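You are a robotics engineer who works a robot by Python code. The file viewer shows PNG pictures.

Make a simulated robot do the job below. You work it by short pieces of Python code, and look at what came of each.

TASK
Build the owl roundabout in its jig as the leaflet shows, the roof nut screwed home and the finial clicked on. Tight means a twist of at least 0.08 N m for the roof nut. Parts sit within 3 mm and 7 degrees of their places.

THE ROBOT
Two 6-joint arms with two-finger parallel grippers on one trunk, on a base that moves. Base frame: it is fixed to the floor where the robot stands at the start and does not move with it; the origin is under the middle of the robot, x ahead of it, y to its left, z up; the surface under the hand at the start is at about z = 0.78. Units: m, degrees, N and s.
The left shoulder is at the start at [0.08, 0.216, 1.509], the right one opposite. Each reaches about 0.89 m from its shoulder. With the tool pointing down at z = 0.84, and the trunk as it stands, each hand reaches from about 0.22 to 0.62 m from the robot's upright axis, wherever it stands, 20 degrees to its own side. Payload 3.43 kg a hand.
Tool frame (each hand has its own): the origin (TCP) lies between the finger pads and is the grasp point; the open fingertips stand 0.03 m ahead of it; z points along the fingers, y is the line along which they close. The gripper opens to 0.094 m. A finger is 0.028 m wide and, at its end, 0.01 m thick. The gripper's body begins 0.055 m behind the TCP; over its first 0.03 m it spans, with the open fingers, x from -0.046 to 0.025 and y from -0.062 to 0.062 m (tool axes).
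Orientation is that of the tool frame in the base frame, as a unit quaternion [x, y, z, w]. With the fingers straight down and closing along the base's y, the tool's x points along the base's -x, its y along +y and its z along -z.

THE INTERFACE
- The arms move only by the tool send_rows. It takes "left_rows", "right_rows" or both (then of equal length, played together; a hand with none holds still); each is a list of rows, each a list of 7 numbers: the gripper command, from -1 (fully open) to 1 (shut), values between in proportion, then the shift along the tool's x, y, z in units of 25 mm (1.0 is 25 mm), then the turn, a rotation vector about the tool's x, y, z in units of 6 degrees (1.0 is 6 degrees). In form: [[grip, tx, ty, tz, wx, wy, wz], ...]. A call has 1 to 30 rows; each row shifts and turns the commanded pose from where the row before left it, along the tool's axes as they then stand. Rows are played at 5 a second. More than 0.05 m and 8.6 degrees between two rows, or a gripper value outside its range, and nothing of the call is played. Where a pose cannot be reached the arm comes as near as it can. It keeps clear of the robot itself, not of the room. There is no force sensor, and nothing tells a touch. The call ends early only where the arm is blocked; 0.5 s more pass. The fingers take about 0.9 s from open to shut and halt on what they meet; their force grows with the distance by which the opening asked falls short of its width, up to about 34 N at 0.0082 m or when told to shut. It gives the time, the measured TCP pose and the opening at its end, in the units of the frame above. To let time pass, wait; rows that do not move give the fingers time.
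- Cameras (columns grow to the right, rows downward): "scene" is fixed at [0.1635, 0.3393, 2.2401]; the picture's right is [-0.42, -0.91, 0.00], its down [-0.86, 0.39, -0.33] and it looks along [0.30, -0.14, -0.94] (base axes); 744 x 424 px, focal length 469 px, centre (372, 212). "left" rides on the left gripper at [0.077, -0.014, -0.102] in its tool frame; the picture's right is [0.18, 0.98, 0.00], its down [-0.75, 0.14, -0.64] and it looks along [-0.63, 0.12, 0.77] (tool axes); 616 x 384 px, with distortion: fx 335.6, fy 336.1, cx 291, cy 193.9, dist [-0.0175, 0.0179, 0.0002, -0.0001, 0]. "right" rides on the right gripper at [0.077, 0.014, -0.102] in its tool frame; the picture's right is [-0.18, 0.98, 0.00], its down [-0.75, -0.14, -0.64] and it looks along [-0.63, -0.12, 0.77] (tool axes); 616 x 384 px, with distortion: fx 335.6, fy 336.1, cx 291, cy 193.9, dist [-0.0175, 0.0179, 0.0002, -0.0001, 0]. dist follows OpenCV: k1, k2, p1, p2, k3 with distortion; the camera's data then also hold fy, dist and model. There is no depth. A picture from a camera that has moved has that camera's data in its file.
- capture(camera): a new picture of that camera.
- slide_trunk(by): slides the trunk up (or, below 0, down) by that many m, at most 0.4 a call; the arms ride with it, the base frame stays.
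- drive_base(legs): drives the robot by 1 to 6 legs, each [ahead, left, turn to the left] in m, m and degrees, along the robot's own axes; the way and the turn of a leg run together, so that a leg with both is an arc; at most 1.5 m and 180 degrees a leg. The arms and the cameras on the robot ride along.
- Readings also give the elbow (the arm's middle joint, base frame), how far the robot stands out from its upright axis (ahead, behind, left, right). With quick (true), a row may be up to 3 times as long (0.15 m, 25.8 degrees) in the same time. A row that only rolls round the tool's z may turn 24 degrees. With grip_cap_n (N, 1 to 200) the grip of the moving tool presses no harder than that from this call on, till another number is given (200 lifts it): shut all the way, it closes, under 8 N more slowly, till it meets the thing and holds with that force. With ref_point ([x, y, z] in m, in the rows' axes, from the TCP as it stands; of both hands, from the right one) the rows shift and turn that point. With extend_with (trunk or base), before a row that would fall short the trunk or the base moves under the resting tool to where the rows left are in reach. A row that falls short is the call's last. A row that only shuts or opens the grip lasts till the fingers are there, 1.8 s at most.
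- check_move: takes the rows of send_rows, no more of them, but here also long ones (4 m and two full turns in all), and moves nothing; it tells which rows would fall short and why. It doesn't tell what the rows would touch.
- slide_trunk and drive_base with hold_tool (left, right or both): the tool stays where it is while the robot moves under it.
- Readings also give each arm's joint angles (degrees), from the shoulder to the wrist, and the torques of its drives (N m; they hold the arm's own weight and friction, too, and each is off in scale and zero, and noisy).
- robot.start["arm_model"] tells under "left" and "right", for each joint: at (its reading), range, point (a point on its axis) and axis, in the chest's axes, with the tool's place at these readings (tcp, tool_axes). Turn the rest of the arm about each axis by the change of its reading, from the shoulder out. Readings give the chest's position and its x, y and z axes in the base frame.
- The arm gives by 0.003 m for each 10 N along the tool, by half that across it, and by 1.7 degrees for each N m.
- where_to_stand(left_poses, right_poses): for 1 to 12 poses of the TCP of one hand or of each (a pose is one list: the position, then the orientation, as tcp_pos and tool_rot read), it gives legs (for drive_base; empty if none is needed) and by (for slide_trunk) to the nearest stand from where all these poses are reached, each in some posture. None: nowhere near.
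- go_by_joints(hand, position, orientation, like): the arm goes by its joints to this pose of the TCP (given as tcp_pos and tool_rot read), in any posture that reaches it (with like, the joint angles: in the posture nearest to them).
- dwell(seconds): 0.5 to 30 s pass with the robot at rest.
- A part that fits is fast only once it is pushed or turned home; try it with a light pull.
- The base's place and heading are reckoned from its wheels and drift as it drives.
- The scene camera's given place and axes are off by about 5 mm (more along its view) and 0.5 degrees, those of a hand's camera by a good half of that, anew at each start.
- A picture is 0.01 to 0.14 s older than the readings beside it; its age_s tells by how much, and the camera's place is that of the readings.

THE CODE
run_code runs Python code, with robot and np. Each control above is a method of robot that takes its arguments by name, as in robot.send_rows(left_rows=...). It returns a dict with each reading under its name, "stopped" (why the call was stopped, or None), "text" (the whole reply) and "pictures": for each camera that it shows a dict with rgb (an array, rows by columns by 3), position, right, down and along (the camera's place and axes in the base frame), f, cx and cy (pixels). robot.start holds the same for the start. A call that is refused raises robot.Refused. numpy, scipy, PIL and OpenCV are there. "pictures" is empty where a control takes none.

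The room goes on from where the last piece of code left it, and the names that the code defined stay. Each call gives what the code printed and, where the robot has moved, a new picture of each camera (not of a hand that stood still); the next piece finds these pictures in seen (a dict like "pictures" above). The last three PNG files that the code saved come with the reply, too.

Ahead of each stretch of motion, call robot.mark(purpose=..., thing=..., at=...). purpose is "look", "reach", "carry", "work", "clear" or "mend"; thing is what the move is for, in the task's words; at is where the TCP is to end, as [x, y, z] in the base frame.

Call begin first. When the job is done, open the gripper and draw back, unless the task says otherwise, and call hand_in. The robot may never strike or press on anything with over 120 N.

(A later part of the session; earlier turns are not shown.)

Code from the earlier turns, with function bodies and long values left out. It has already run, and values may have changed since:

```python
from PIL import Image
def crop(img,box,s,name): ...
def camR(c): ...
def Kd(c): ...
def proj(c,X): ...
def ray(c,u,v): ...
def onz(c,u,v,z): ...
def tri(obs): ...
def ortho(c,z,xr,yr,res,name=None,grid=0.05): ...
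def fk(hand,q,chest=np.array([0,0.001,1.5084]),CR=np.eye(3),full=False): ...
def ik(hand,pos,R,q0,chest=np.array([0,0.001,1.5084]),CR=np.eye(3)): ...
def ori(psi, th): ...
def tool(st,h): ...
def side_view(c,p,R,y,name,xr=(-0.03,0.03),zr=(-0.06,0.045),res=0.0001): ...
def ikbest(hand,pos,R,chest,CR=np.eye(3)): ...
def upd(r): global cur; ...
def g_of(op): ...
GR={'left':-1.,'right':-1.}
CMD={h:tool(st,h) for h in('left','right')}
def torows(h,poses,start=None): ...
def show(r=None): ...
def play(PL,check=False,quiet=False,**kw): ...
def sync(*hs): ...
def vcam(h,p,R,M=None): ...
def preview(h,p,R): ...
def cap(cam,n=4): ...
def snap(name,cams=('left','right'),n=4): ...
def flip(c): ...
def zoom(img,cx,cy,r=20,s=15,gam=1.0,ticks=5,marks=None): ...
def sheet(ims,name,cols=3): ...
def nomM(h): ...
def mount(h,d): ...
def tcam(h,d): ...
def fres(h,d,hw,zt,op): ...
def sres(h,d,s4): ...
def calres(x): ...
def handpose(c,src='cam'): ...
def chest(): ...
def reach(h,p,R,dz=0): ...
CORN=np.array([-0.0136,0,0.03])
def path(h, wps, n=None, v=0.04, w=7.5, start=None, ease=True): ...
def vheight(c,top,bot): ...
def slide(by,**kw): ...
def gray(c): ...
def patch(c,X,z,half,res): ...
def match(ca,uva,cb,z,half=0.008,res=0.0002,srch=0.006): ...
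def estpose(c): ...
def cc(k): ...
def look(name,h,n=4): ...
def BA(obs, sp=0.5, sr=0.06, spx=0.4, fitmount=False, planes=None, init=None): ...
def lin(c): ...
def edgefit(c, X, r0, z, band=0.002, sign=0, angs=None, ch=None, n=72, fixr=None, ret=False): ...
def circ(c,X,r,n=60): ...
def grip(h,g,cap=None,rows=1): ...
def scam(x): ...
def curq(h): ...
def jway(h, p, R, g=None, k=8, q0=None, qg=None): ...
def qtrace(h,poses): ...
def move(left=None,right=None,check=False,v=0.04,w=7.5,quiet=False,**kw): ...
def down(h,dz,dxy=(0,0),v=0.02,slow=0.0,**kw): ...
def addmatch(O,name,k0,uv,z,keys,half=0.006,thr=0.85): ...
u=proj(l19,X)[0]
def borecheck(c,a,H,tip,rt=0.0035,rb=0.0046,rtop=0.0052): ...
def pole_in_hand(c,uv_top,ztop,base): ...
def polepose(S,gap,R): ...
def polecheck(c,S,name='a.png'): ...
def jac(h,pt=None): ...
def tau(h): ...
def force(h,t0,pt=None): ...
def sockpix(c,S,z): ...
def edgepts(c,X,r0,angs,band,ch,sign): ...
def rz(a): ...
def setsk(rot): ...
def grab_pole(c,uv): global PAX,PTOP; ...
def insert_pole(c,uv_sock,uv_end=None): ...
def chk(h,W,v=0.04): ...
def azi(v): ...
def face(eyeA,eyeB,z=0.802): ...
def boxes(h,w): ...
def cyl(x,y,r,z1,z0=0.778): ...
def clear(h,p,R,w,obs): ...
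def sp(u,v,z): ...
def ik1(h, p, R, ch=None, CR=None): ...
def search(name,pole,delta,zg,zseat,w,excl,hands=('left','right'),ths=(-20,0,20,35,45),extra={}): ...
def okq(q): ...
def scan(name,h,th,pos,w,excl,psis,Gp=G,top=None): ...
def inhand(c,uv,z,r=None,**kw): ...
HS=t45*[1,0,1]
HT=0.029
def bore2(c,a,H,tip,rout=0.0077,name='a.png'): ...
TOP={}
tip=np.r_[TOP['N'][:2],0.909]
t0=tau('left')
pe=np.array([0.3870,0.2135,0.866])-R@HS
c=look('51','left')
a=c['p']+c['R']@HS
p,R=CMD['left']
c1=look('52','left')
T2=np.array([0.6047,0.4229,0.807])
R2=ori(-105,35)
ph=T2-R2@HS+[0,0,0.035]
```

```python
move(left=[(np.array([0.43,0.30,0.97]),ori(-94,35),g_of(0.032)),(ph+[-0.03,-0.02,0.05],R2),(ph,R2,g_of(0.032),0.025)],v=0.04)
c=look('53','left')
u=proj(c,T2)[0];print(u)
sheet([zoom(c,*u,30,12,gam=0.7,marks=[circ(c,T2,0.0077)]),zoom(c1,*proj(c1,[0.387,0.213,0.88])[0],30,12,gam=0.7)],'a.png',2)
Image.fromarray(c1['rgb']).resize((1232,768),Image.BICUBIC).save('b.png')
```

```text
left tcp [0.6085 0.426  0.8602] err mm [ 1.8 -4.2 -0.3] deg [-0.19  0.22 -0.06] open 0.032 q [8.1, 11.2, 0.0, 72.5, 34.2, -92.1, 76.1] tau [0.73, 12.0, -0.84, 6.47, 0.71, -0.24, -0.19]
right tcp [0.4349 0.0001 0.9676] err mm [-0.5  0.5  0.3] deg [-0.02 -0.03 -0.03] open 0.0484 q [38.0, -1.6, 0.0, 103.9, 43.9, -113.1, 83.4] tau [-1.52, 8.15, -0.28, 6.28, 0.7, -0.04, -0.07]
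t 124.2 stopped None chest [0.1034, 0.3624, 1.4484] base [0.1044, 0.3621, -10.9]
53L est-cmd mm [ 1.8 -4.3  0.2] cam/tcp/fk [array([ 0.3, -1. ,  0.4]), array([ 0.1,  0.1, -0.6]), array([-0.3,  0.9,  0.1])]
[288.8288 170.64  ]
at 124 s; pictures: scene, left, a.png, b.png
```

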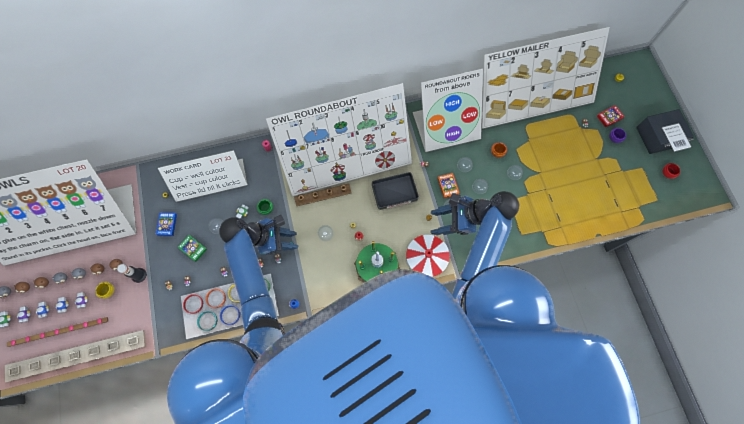

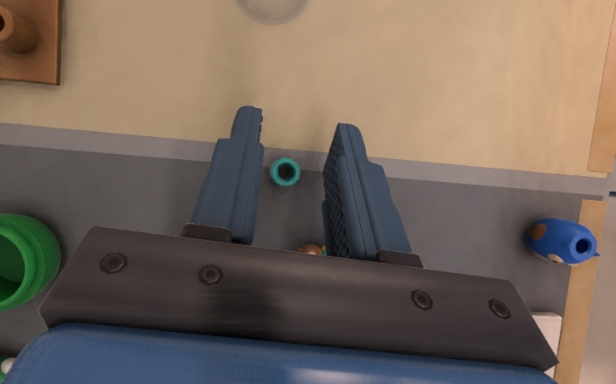

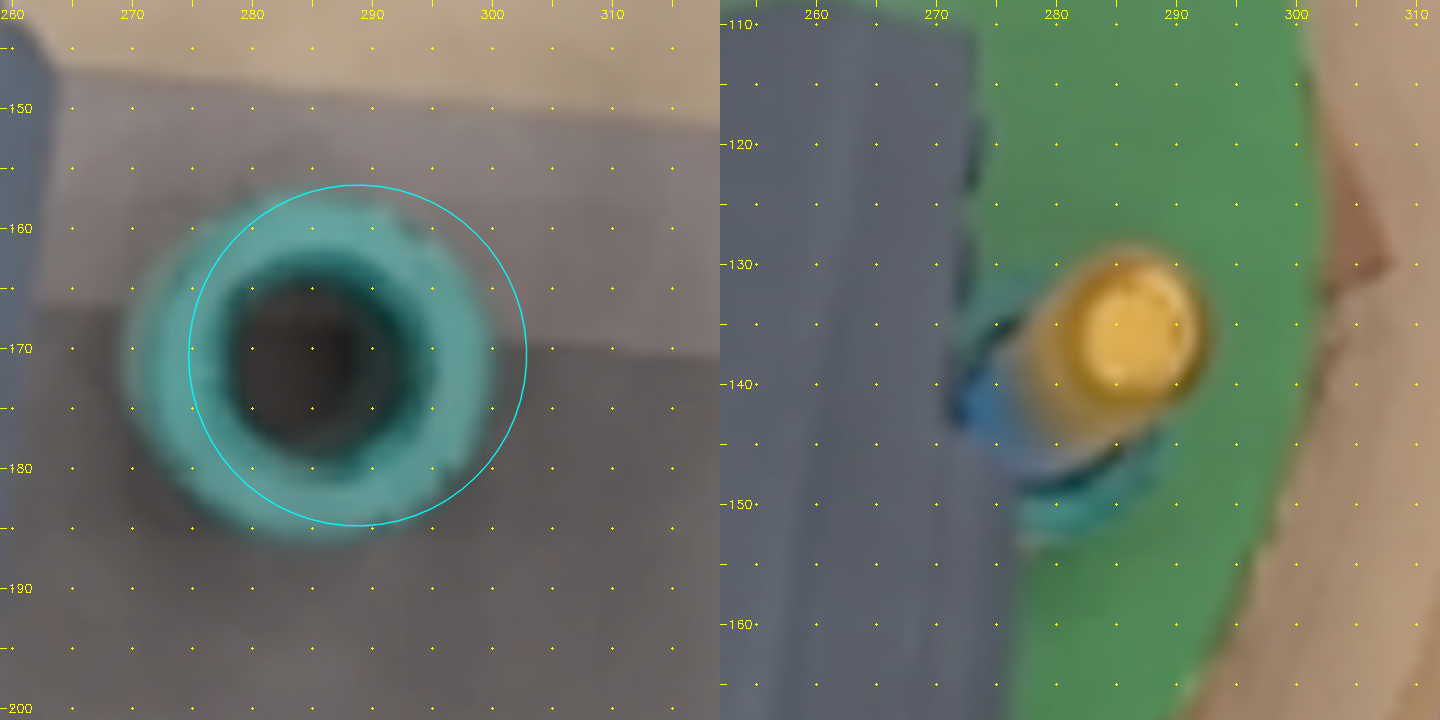

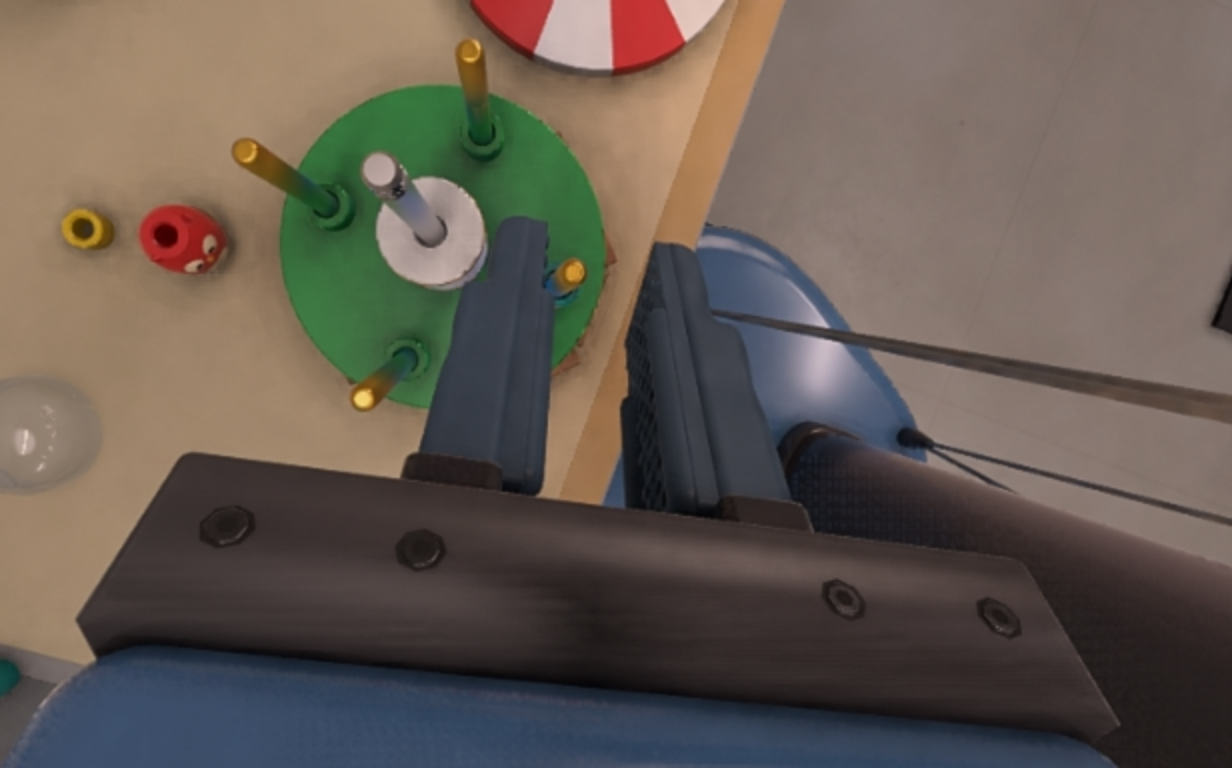

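```python
T2=onz(c,285.8,171.7,0.807);print(T2)
pg=T2-R2@HS
robot.mark(purpose='reach',thing='teal spacer',at=list(pg))
move(left=[(pg+[0,0,0.012],R2,g_of(0.032),0.015),(pg,R2,g_of(0.032),0.008)],quiet=True)
c=look('54','left')
u=proj(c,T2)[0];print(u)
ims=[zoom(c,*u,30,8,gam=0.7,marks=[circ(c,T2,0.0077),proj(c,c['p']+c['R']@HS)])]
for k in 'FRL':
    ims.append(zoom(c1,*proj(c1,TOP[k])[0],12,20,gam=0.8,marks=[proj(c1,TOP[k])]))
sheet(ims,'a.png',4)
```

```text
[0.6064 0.4233 0.807 ]
54L est-cmd mm [-1.   1.4  2.8] cam/tcp/fk [array([ 0.5, -1.7, -0.1]), array([-0.5,  1.4, -0.1]), array([-0. ,  0.4,  0.2])]
[288.9372 160.0185]
at 126 s; pictures: scene, left, a.png
```

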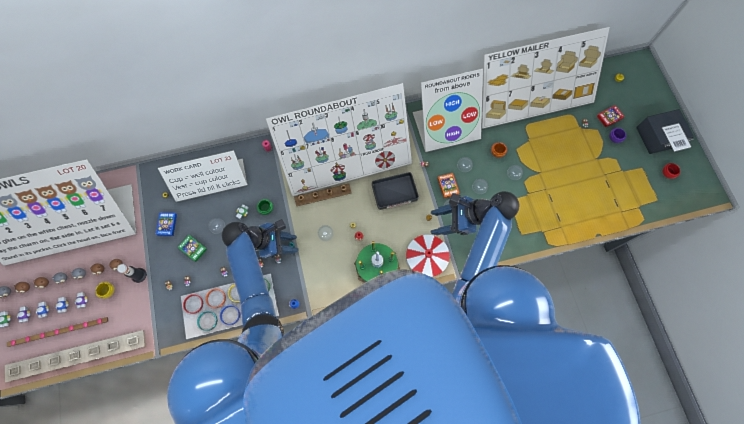

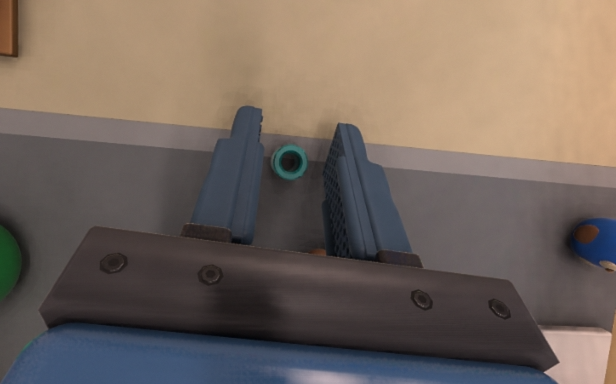

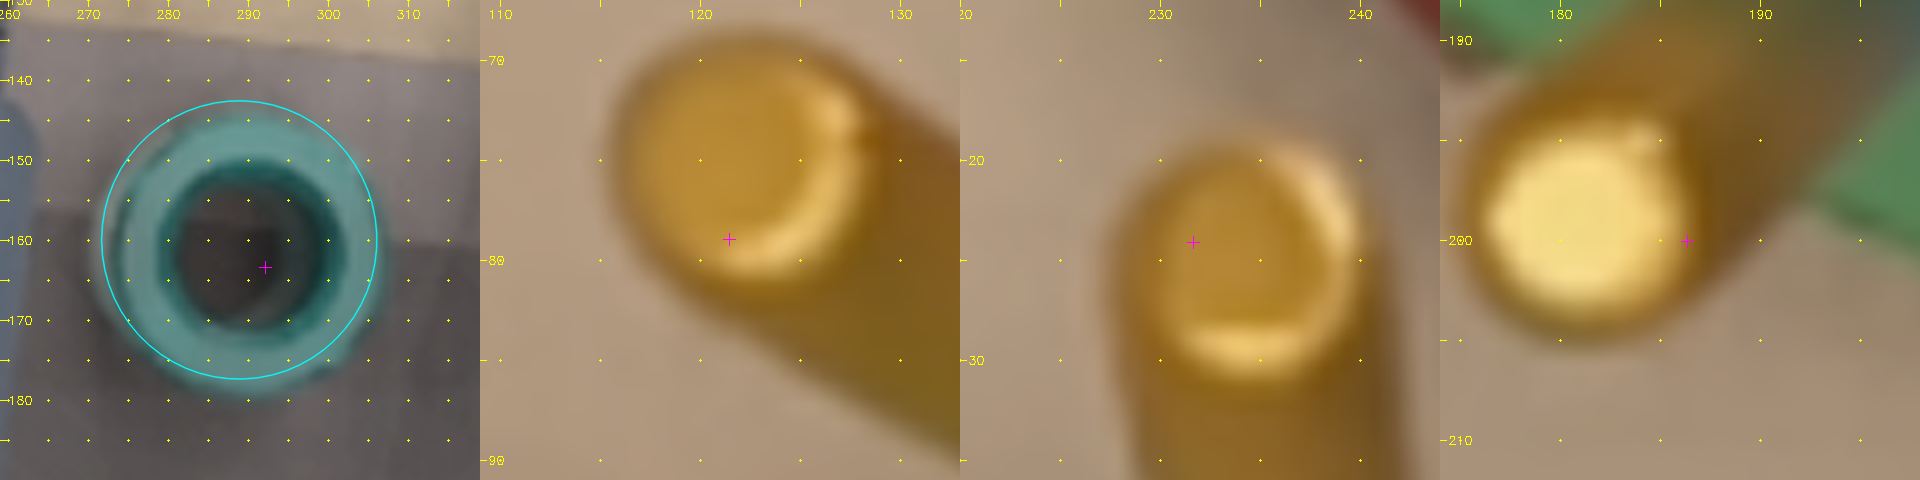

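```python
for k,uv in dict(F=(121.2,74.5),R=(234.0,24.2),L=(181.2,199.2),N=(286.5,135.8)).items():
    TOP[k]=onz(c1,*uv,0.909)
print(TOP)
p,R=CMD['left']
play({'left':[(p+[0,0,-0.002],R,GR['left'])]},quiet=True)
grip('left',1,cap=8)
c=look('55','left')
u=proj(c,c['p']+c['R']@HS)[0]
sheet([zoom(c,*u,26,15,gam=0.6,marks=[circ(c,np.r_[(c['p']+c['R']@HS)[:2],0.807],0.0074)]),zoom(c,*u,26,15,gam=0.6)],'a.png',2)
print(c['p']+c['R']@HS)
```

```text
{'F': array([0.477 , 0.1969, 0.909 ]), 'R': array([0.4237, 0.1607, 0.909 ]), 'L': array([0.4386, 0.2571, 0.909 ]), 'N': array([0.3869, 0.2138, 0.909 ])}
left tcp [0.6077 0.4321 0.827 ] err mm [0.3 0.1 0.7] deg [-0.05  0.12 -0.11] open 0.0146 q [8.8, 12.8, 0.0, 64.0, 33.7, -86.6, 71.8] tau [1.17, 12.38, -1.09, 5.49, 0.67, -0.35, -0.12]
right tcp [0.4345 0.     0.9677] err mm [-0.9  0.4  0.4] deg [-0.02 -0.03 -0.03] open 0.0484 q [38.0, -1.6, 0.0, 103.9, 43.9, -113.1, 83.4] tau [-1.37, 8.44, -0.64, 6.43, 0.78, -0.07, -0.08]
t 128.3 stopped None chest [0.1029, 0.3623, 1.4484] base [0.1044, 0.3621, -10.9]
55L est-cmd mm [0.5 0.2 0.7] cam/tcp/fk [array([ 0.8, -0.8,  0.8]), array([-0.2, -0.2, -0.1]), array([-0.6,  1. , -0.7])]
[0.6059 0.425  0.8085]
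at 128 s; pictures: scene, left, a.png
```

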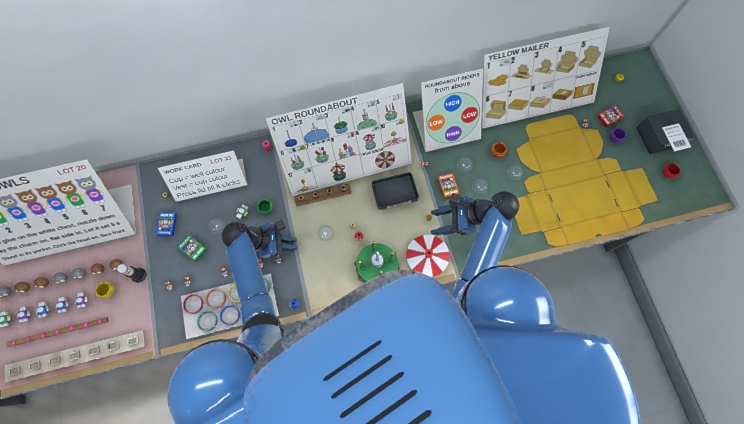

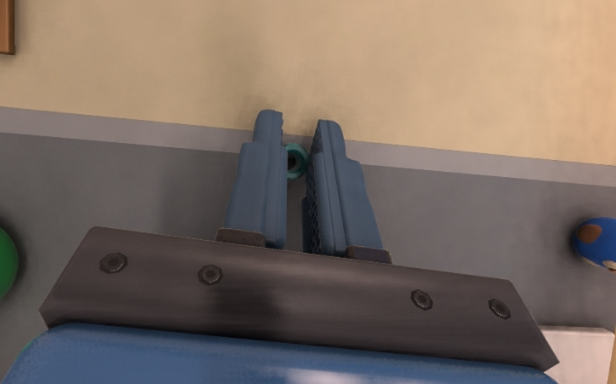

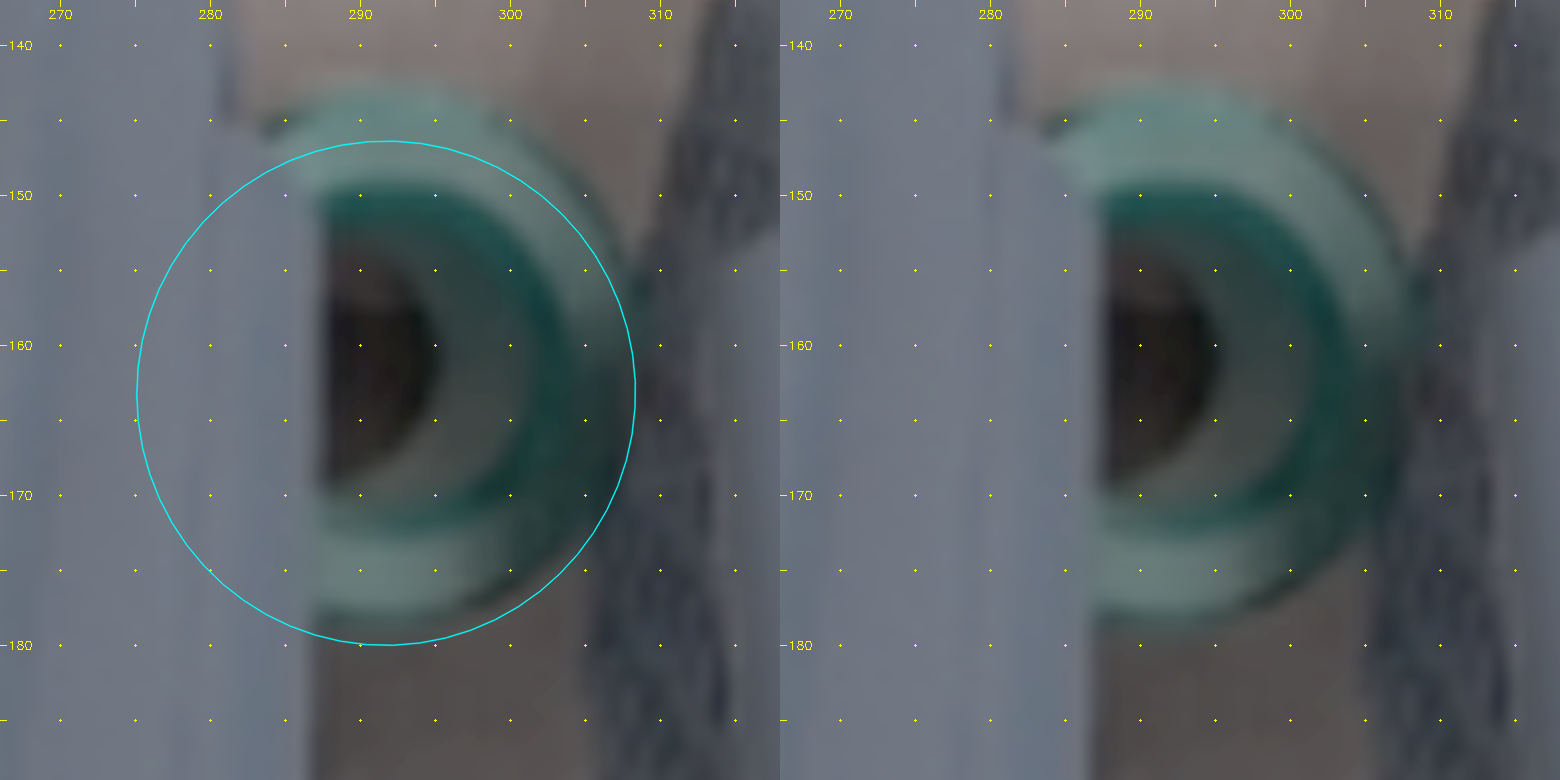

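```python
HS=inhand(c,(292,160.9),0.807)
p,R=CMD['left']
RF=ori(-101,35)
pf=np.r_[TOP['F'][:2],0.909+HT+0.005]-RF@HS
robot.mark(purpose='carry',thing='teal spacer',at=list(pf))
move(left=[(p+[0,0,0.03],R,1,0.02),(p+[-0.03,-0.05,0.11],R),(pf+[0.012,0.04,0.02],RF),(pf+[0,0,0.008],RF,1,0.02),(pf,RF,1,0.008)],quiet=True)
c=look('56','left')
a=c['p']+c['R']@HS;print(a,TOP['F'])
bore2(c,a,HT,TOP['F'],rout=0.0074)
```

```text
in hand [-0.0044 -0.0001  0.0214]
56L est-cmd mm [ 1.  -0.3 -0.5] cam/tcp/fk [array([-0.5, -0.4,  0.1]), array([ 1.1, -0.3, -0.2]), array([-0.6,  0.7,  0. ])]
[0.4781 0.1966 0.9425] [0.477  0.1969 0.909 ]
axis at tip height px [[285.6111 160.7949]]
at 131 s; pictures: scene, left, a.png
```

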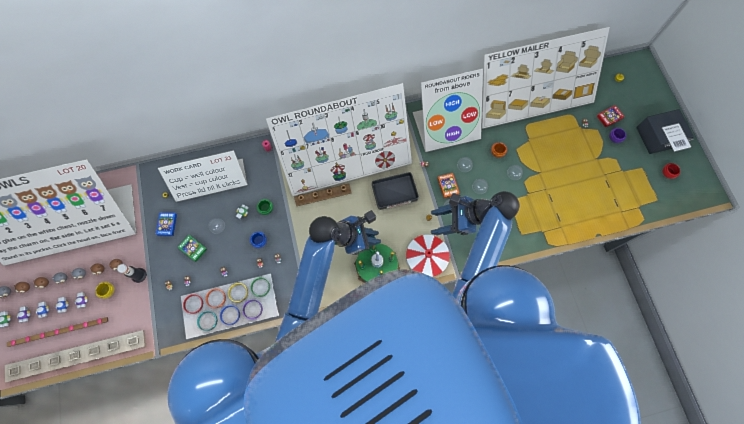

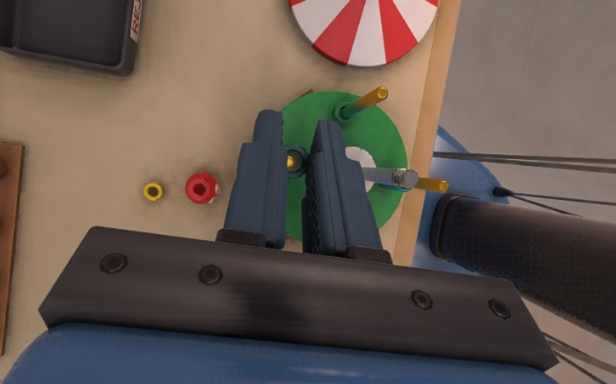

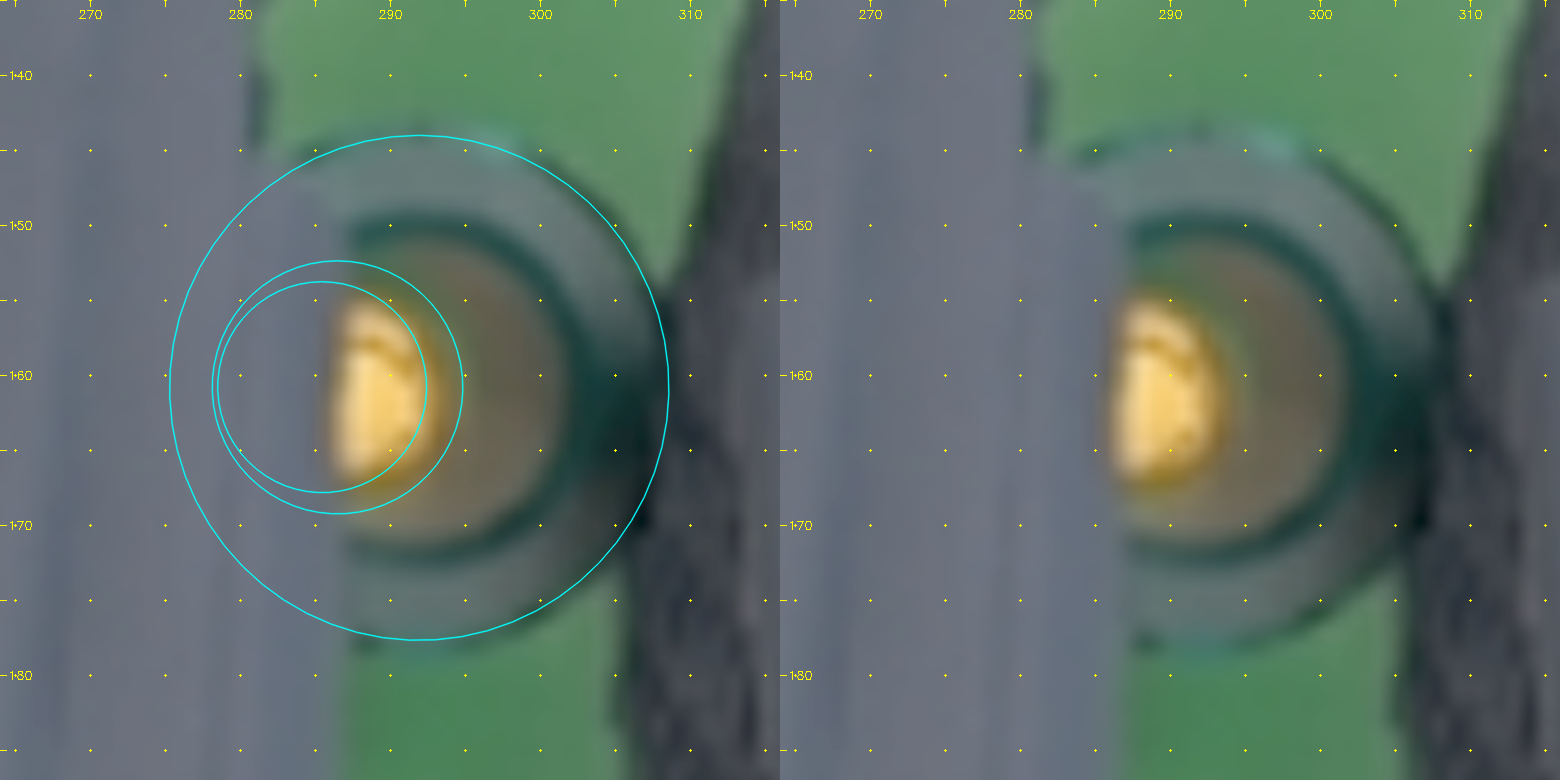

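```python
def thread(h,dxy,foot,ztop,HSv,first=0.017,lim=3.5):
    p,R=CMD[h];t0=tau(h);p=p+np.r_[dxy,0]
    pe=np.r_[foot[:2],ztop]-R@HSv
    move(**{h:[(p+[0,0,-0.002],R,GR[h],0.004),(p+[0,0,-first],R,GR[h],0.006)]},quiet=True)
    f=force(h,t0,p+R@HSv);print(f)
    if abs(f[3])>lim: print('load! stop');return False
    move(**{h:[(pe,R)]},v=0.018,quiet=True)
    print(force(h,t0,pe+R@HSv));return True
robot.mark(purpose='carry',thing='teal spacer',at=list(np.array([0.477,0.198,0.866])-RF@HS))
thread('left',(-0.0007,0.0002),(0.477,0.198),0.866,HS)
c=look('57','left');print(c['p']+c['R']@HS)
Image.fromarray(c['rgb'][60:300,170:450]).resize((1120,960),Image.BICUBIC).save('b.png')
```

```text
('hand pushes with', array([-0.3, -0.9, -0.7]), 'z only', np.float64(-0.1))
('hand pushes with', array([-0.8, -2.3, -1.6]), 'z only', np.float64(-0.2))
57L est-cmd mm [ 1.  -1.  -0.6] cam/tcp/fk [array([ 0.7, -0.8, -0. ]), array([0.2, 0.1, 0.5]), array([-0.9,  0.7, -0.5])]
[0.478  0.197  0.8654]
at 134 s; pictures: scene, left, b.png
```

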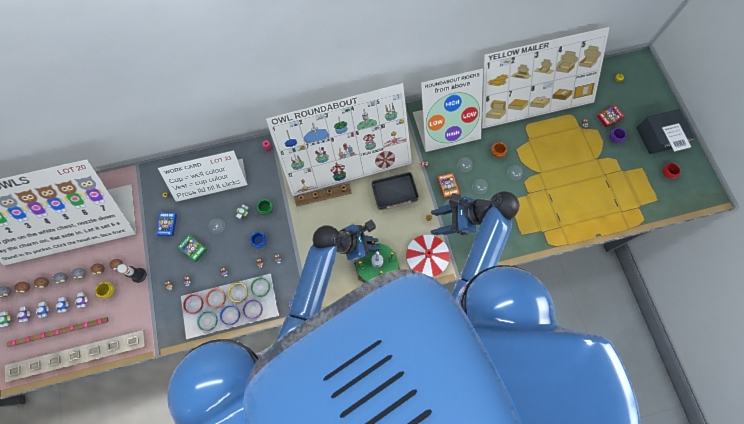

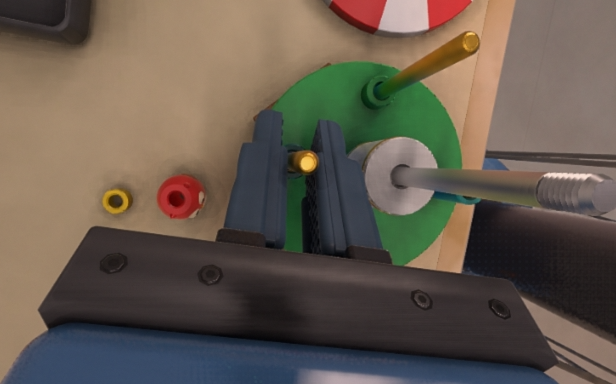

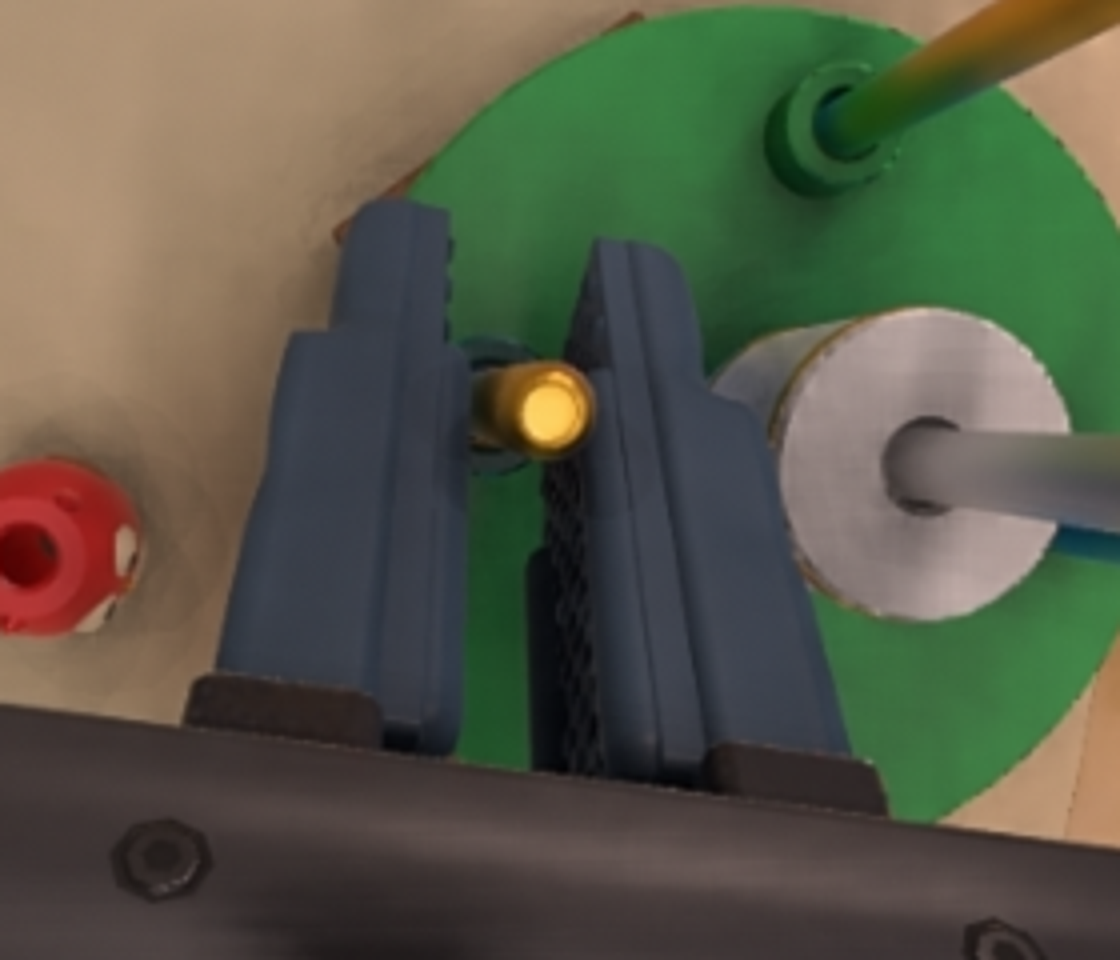

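```python
p,R=CMD['left']
robot.mark(purpose='clear',thing='teal spacer',at=list(p+[0.002,0.012,0.085]))
grip('left',g_of(0.021))
move(left=[(p+[0,0.001,0.03],R,GR['left'],0.02),(p+[0.002,0.012,0.085],R,GR['left'],0.035)],quiet=True)
c1=look('58','left')
Y1=np.array([0.5857,0.2184,0.7875]);RY=ori(95,35)
HY=CORN+RY.T@np.array([0,0,0.006]);print(HY)
ph=Y1-RY@HY+[0,0,0.04]
robot.mark(purpose='reach',thing='yellow spacer',at=list(ph))
move(left=[(np.array([0.50,0.33,0.99]),R,g_of(0.03)),(np.array([0.54,0.50,1.0]),ori(-95,35))],
     right=[(np.array([0.53,0.07,0.955]),ori(80,38),g_of(0.025)),(ph+[0,-0.02,0.04],RY),(ph,RY,g_of(0.025),0.02)])
c=look('59','right')
u=proj(c,Y1)[0];print(u)
sheet([zoom(c,*u,30,12,gam=0.7,marks=[circ(c,Y1,0.0077)])],'a.png',1)
Image.fromarray(c1['rgb']).resize((1232,768),Image.BICUBIC).save('b.png')
```

```text
left tcp [0.48   0.2054 0.8861] err mm [ 0.5 -0.1  0.6] deg [0.18 0.08 0.3 ] open 0.0213 q [-29.7, 1.9, 0.0, 88.6, 31.2, -73.8, 115.2] tau [0.84, 10.0, -0.96, 6.72, 0.72, 0.27, -0.19]
right tcp [0.4346 0.     0.9677] err mm [-0.8  0.4  0.4] deg [-0.02 -0.03 -0.03] open 0.0484 q [38.0, -1.6, 0.0, 103.9, 43.9, -113.1, 83.4] tau [-1.25, 7.68, -0.46, 6.14, 0.69, -0.05, -0.12]
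t 134.9 stopped None chest [0.103, 0.3622, 1.4484] base [0.1044, 0.3621, -10.9]
58L est-cmd mm [ 0.2  2.3 -0.3] cam/tcp/fk [array([ 1. , -1.1,  0.4]), array([-0.2,  0.5, -0.5]), array([-0.8,  0.5,  0.1])]
[-0.0102  0.      0.0251]
left tcp [0.538  0.4975 0.9973] err mm [-2.  -2.5 -2.7] deg [-0.36 -0.08  0.1 ] open 0.0305 q [20.5, -2.4, 0.0, 113.4, 38.2, -115.3, 90.8] tau [0.67, 7.24, -0.92, 6.29, 0.74, -0.03, -0.24]
right tcp [0.5839 0.2107 0.8537] err mm [-2.3 -1.7 -0.2] deg [-0.48 -0.25 -0.23] open 0.0249 q [-5.6, 18.0, 0.0, 61.8, 34.0, -87.1, 76.0] tau [-1.08, 13.57, -0.69, 5.76, 0.6, -0.1, -0.12]
t 138.9 stopped None chest [0.1034, 0.3625, 1.4484] base [0.1044, 0.3621, -10.9]
59R est-cmd mm [-1.7 -1.5  0.1] cam/tcp/fk [array([ 2. , -0.4,  0.5]), array([-0.7, -0.2, -0.2]), array([-1.3,  0.6, -0.2])]
[299.977  159.9956]
at 139 s; pictures: scene, right, left, a.png, b.png
```

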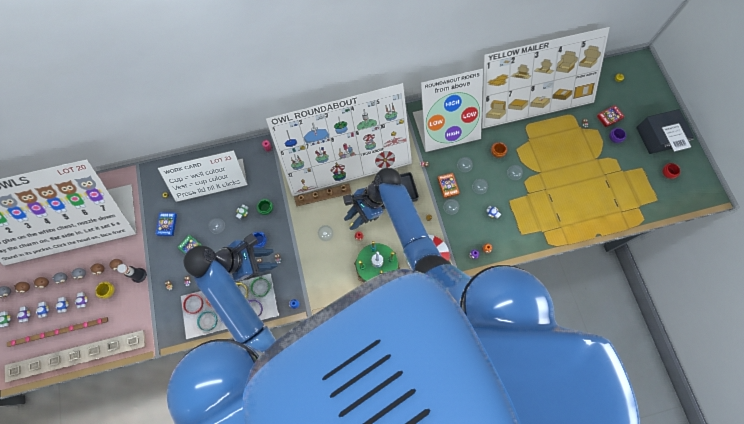

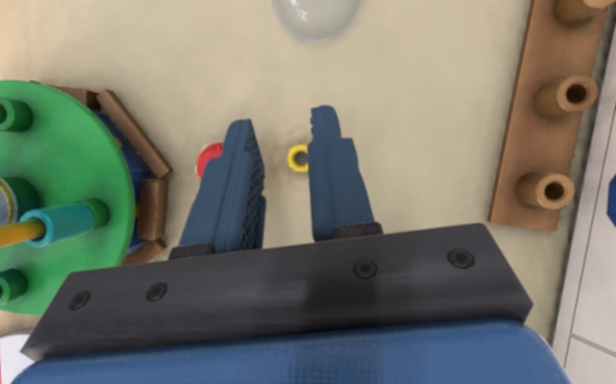

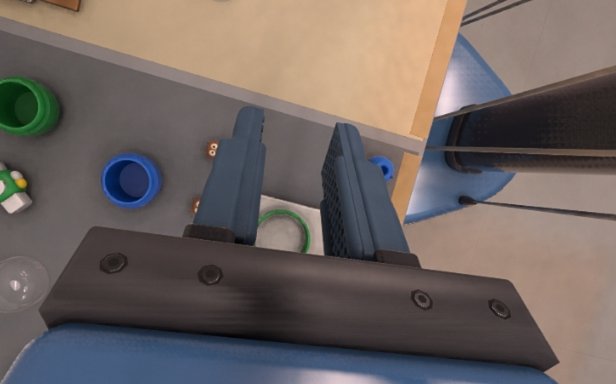

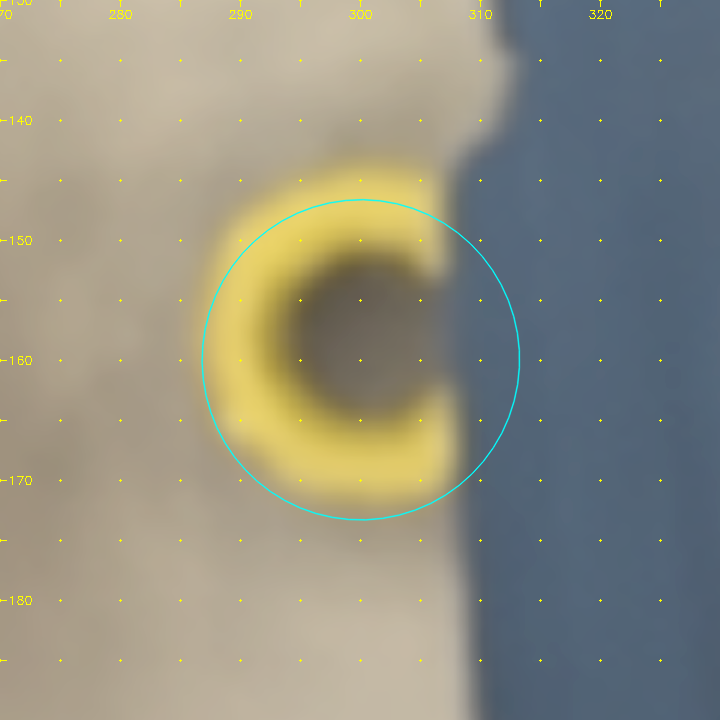

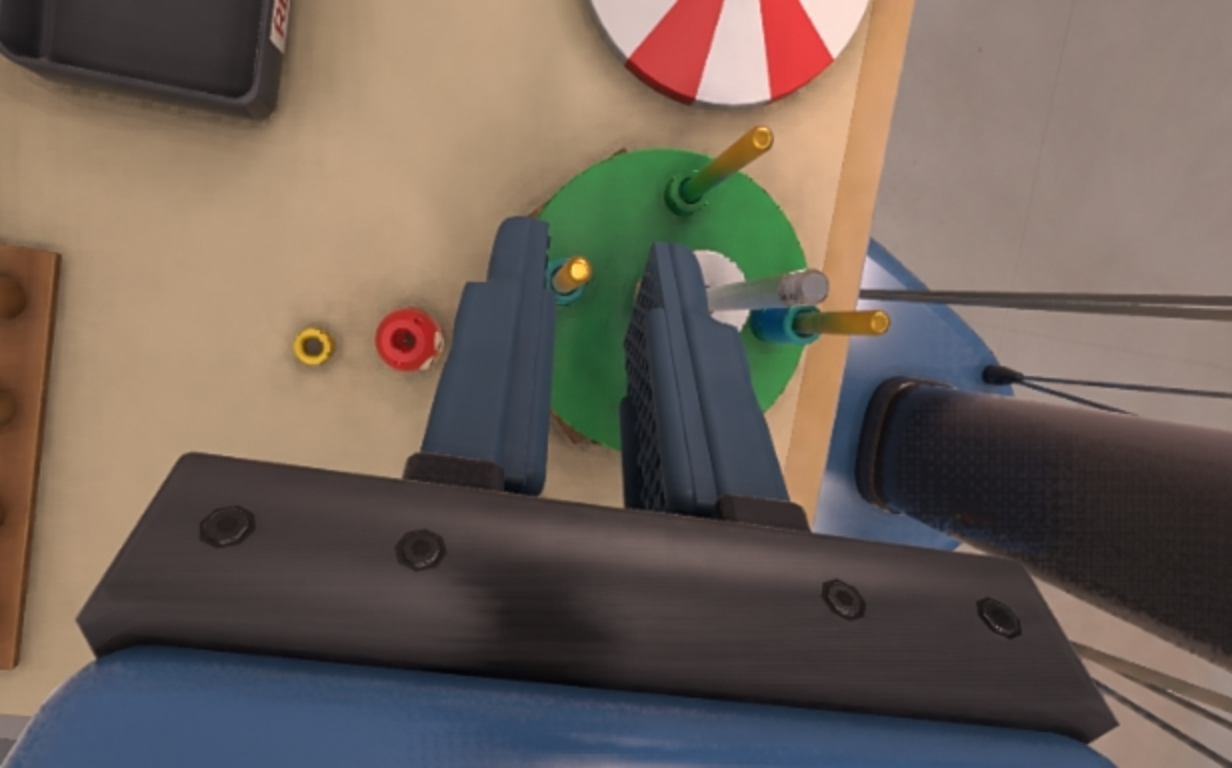

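```python
Y1=onz(c,300.3,157.6,0.7875);print(Y1)
pg=Y1-RY@HY
robot.mark(purpose='reach',thing='yellow spacer',at=list(pg))
move(right=[(pg+[0.001,0,0.028],RY,GR['right'],0.008),(pg+[0.001,0,0.0035],RY,GR['right'],0.008)],quiet=True)
c=look('60','right')
print('corner',c['p']+c['R']@CORN)
u=proj(c,Y1)[0];print(u)
sheet([zoom(c,*u,30,12,gam=0.7,marks=[circ(c,Y1,0.0077),proj(c,np.r_[(c['p']+c['R']@HY)[:2],0.7875])])],'a.png',1)
```

```text
[0.586  0.2198 0.7875]
60R est-cmd mm [ 1.2  1.2 -1.6] cam/tcp/fk [array([ 1.2, -0.3,  0.2]), array([-0.1, -0.1,  0.2]), array([-1.1,  0.4, -0.4])]
corner [0.5881 0.2211 0.7834]
[286.2257 167.4465]
at 141 s; pictures: scene, right, a.png
```

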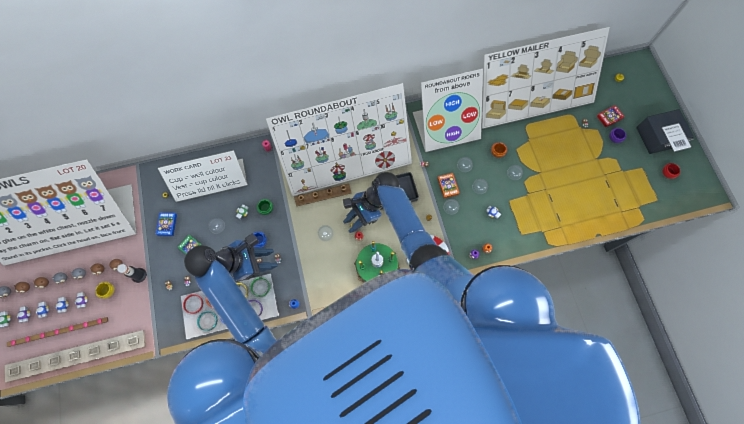

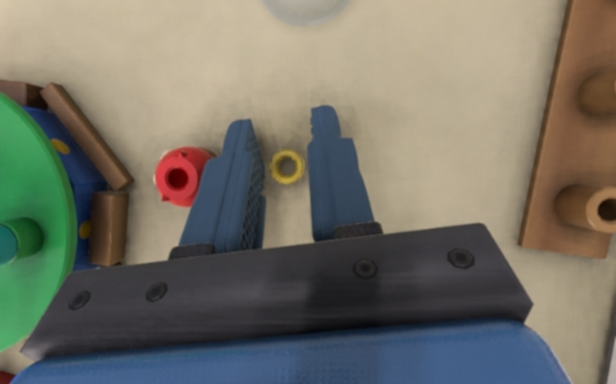

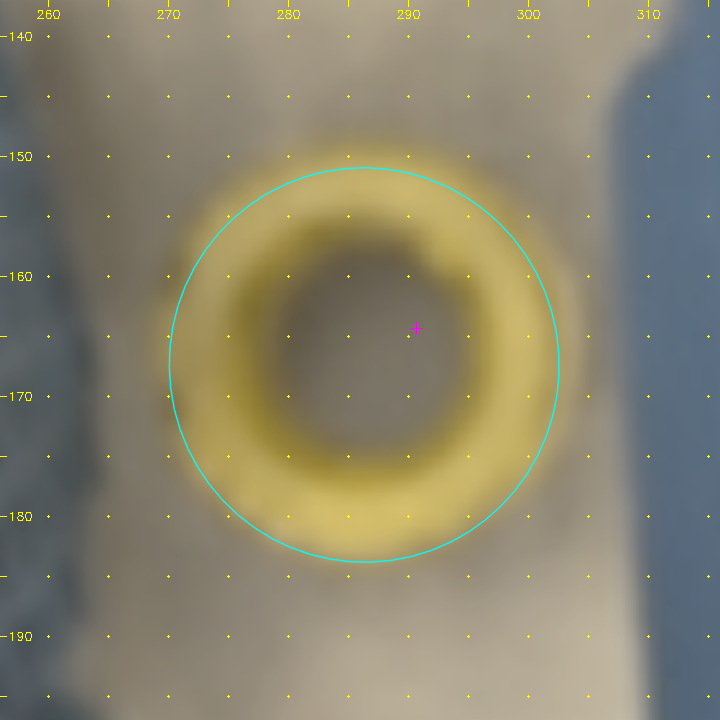

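```python
p,R=CMD['right']
play({'right':[(p+[-0.0012,-0.0003,-0.0016],R,GR['right'])]},quiet=True)
grip('right',1,cap=8)
c=look('61','right')
print('corner',c['p']+c['R']@CORN)
a=c['p']+c['R']@HY
u=proj(c,a)[0];print(u)
sheet([zoom(c,*u,26,15,gam=0.7,marks=[circ(c,np.r_[a[:2],0.7875],0.0077)]),zoom(c,*u,26,15,gam=0.7)],'a.png',2)
```

```text
left tcp [0.5379 0.4972 0.9974] err mm [-2.1 -2.8 -2.6] deg [-0.11 -0.2   0.05] open 0.0305 q [20.3, -2.4, 0.0, 113.5, 38.0, -115.2, 90.8] tau [0.8, 7.97, -1.09, 6.14, 0.75, -0.16, -0.18]
right tcp [0.5874 0.2149 0.8137] err mm [-0.1  0.3 -0.5] deg [ 0.04  0.13 -0.07] open 0.0156 q [-5.8, 22.6, 0.0, 46.7, 35.4, -78.7, 70.3] tau [-1.17, 14.69, -0.38, 5.82, 0.54, -0.2, -0.08]
t 142.5 stopped None chest [0.1029, 0.3624, 1.4484] base [0.1044, 0.3621, -10.9]
61R est-cmd mm [-0.1  0.1 -0.5] cam/tcp/fk [array([ 0.8, -0.1, -0.2]), array([ 0. ,  0.2, -0. ]), array([-0.8, -0.1,  0.2])]
corner [0.5868 0.2208 0.7814]
[290.1897 164.394 ]
at 143 s; pictures: scene, right, a.png
```

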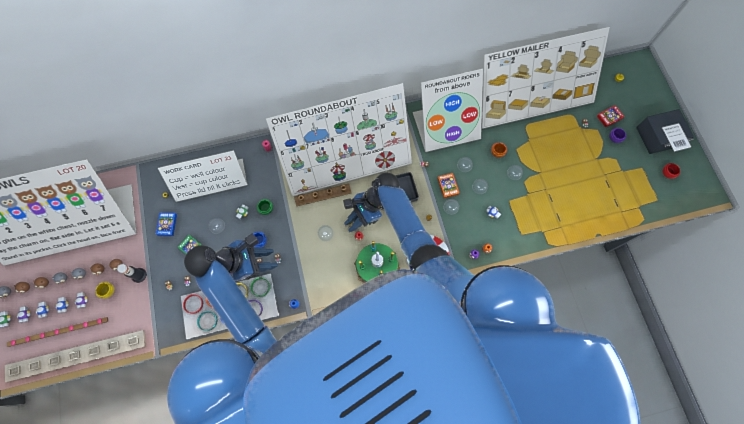

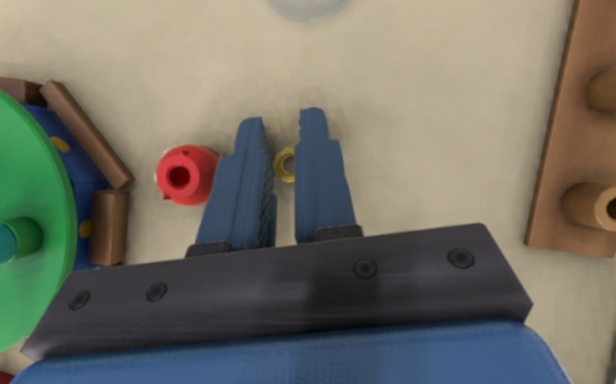

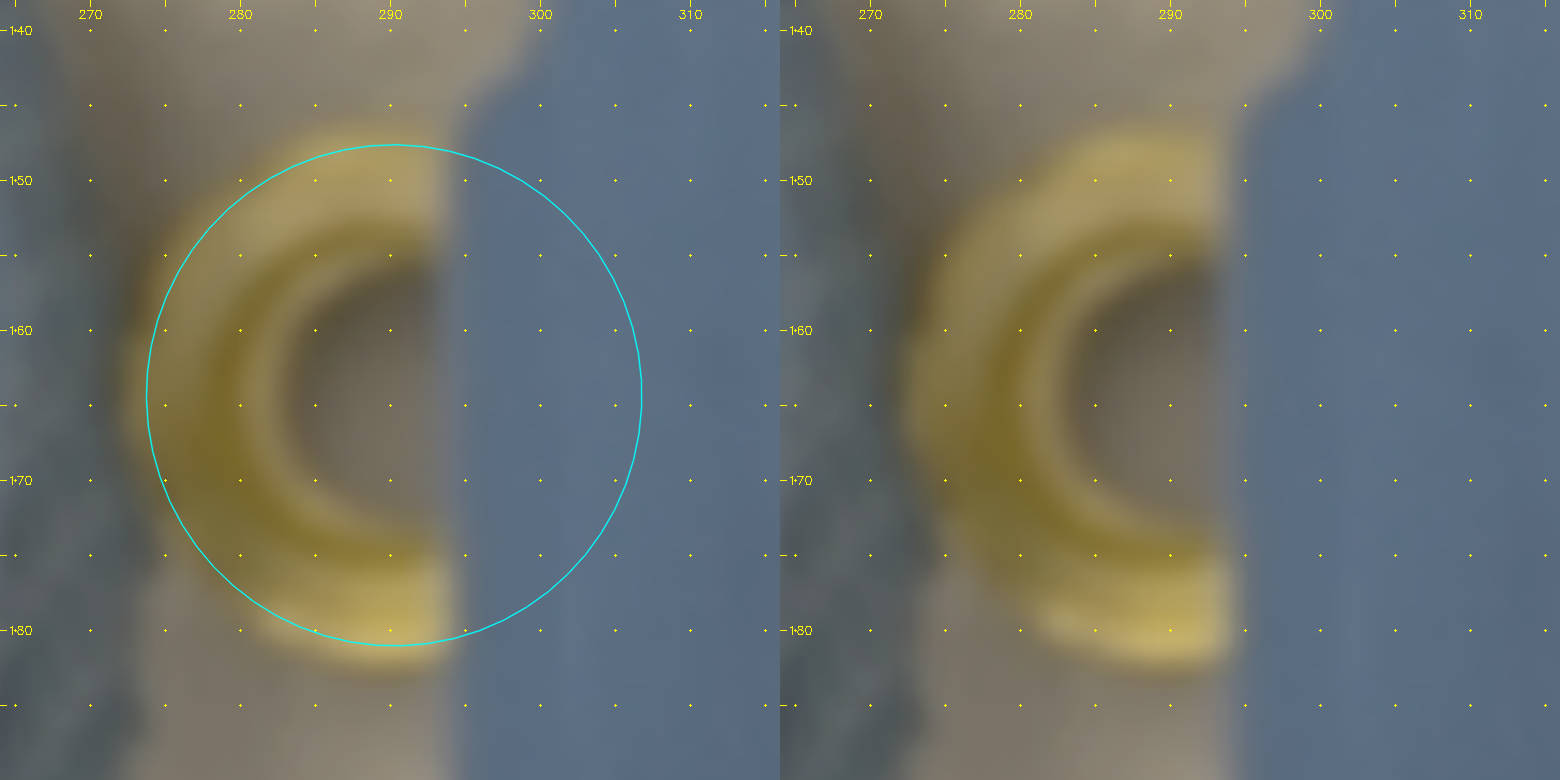

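```python
HYr=inhand(c,(289.8,164.4),0.7875)
uR=proj(c1,TOP['R'])[0];print(uR, onz(c1,381.2,68.6,0.909))
RR=ori(80,35)
pf=np.r_[TOP['R'][:2],0.909+0.010+0.006]-RR@HYr
p,R=CMD['right']
robot.mark(purpose='carry',thing='yellow spacer',at=list(pf))
move(right=[(p+[0.002,0,0.04],R,1,0.02),(np.array([0.55,0.16,0.945]),ori(90,35)),(np.array([0.46,0.135,0.975]),RR),(pf+[0,0,0.008],RR,1,0.02),(pf,RR,1,0.008)],quiet=True)
c=look('62','right')
a=c['p']+c['R']@HYr;print(a,TOP['R'])
bore2(c,a,0.010,TOP['R'],rout=0.0077)
sheet([zoom(c1,*uR,12,20,marks=[uR])],'b.png',1)
```

```text
in hand [-0.0101 -0.0002  0.025 ]
[381.2193  68.1806] [0.4237 0.1609 0.909 ]
62R est-cmd mm [-1.1 -1.2  0.8] cam/tcp/fk [array([1.2, 0.2, 0.2]), array([-1. , -0.4, -0.1]), array([-0.2,  0.2, -0.1])]
[0.4226 0.1594 0.9258] [0.4237 0.1607 0.909 ]
axis at tip height px [[293.3103 164.0181]]
at 145 s; pictures: scene, right, a.png, b.png
```

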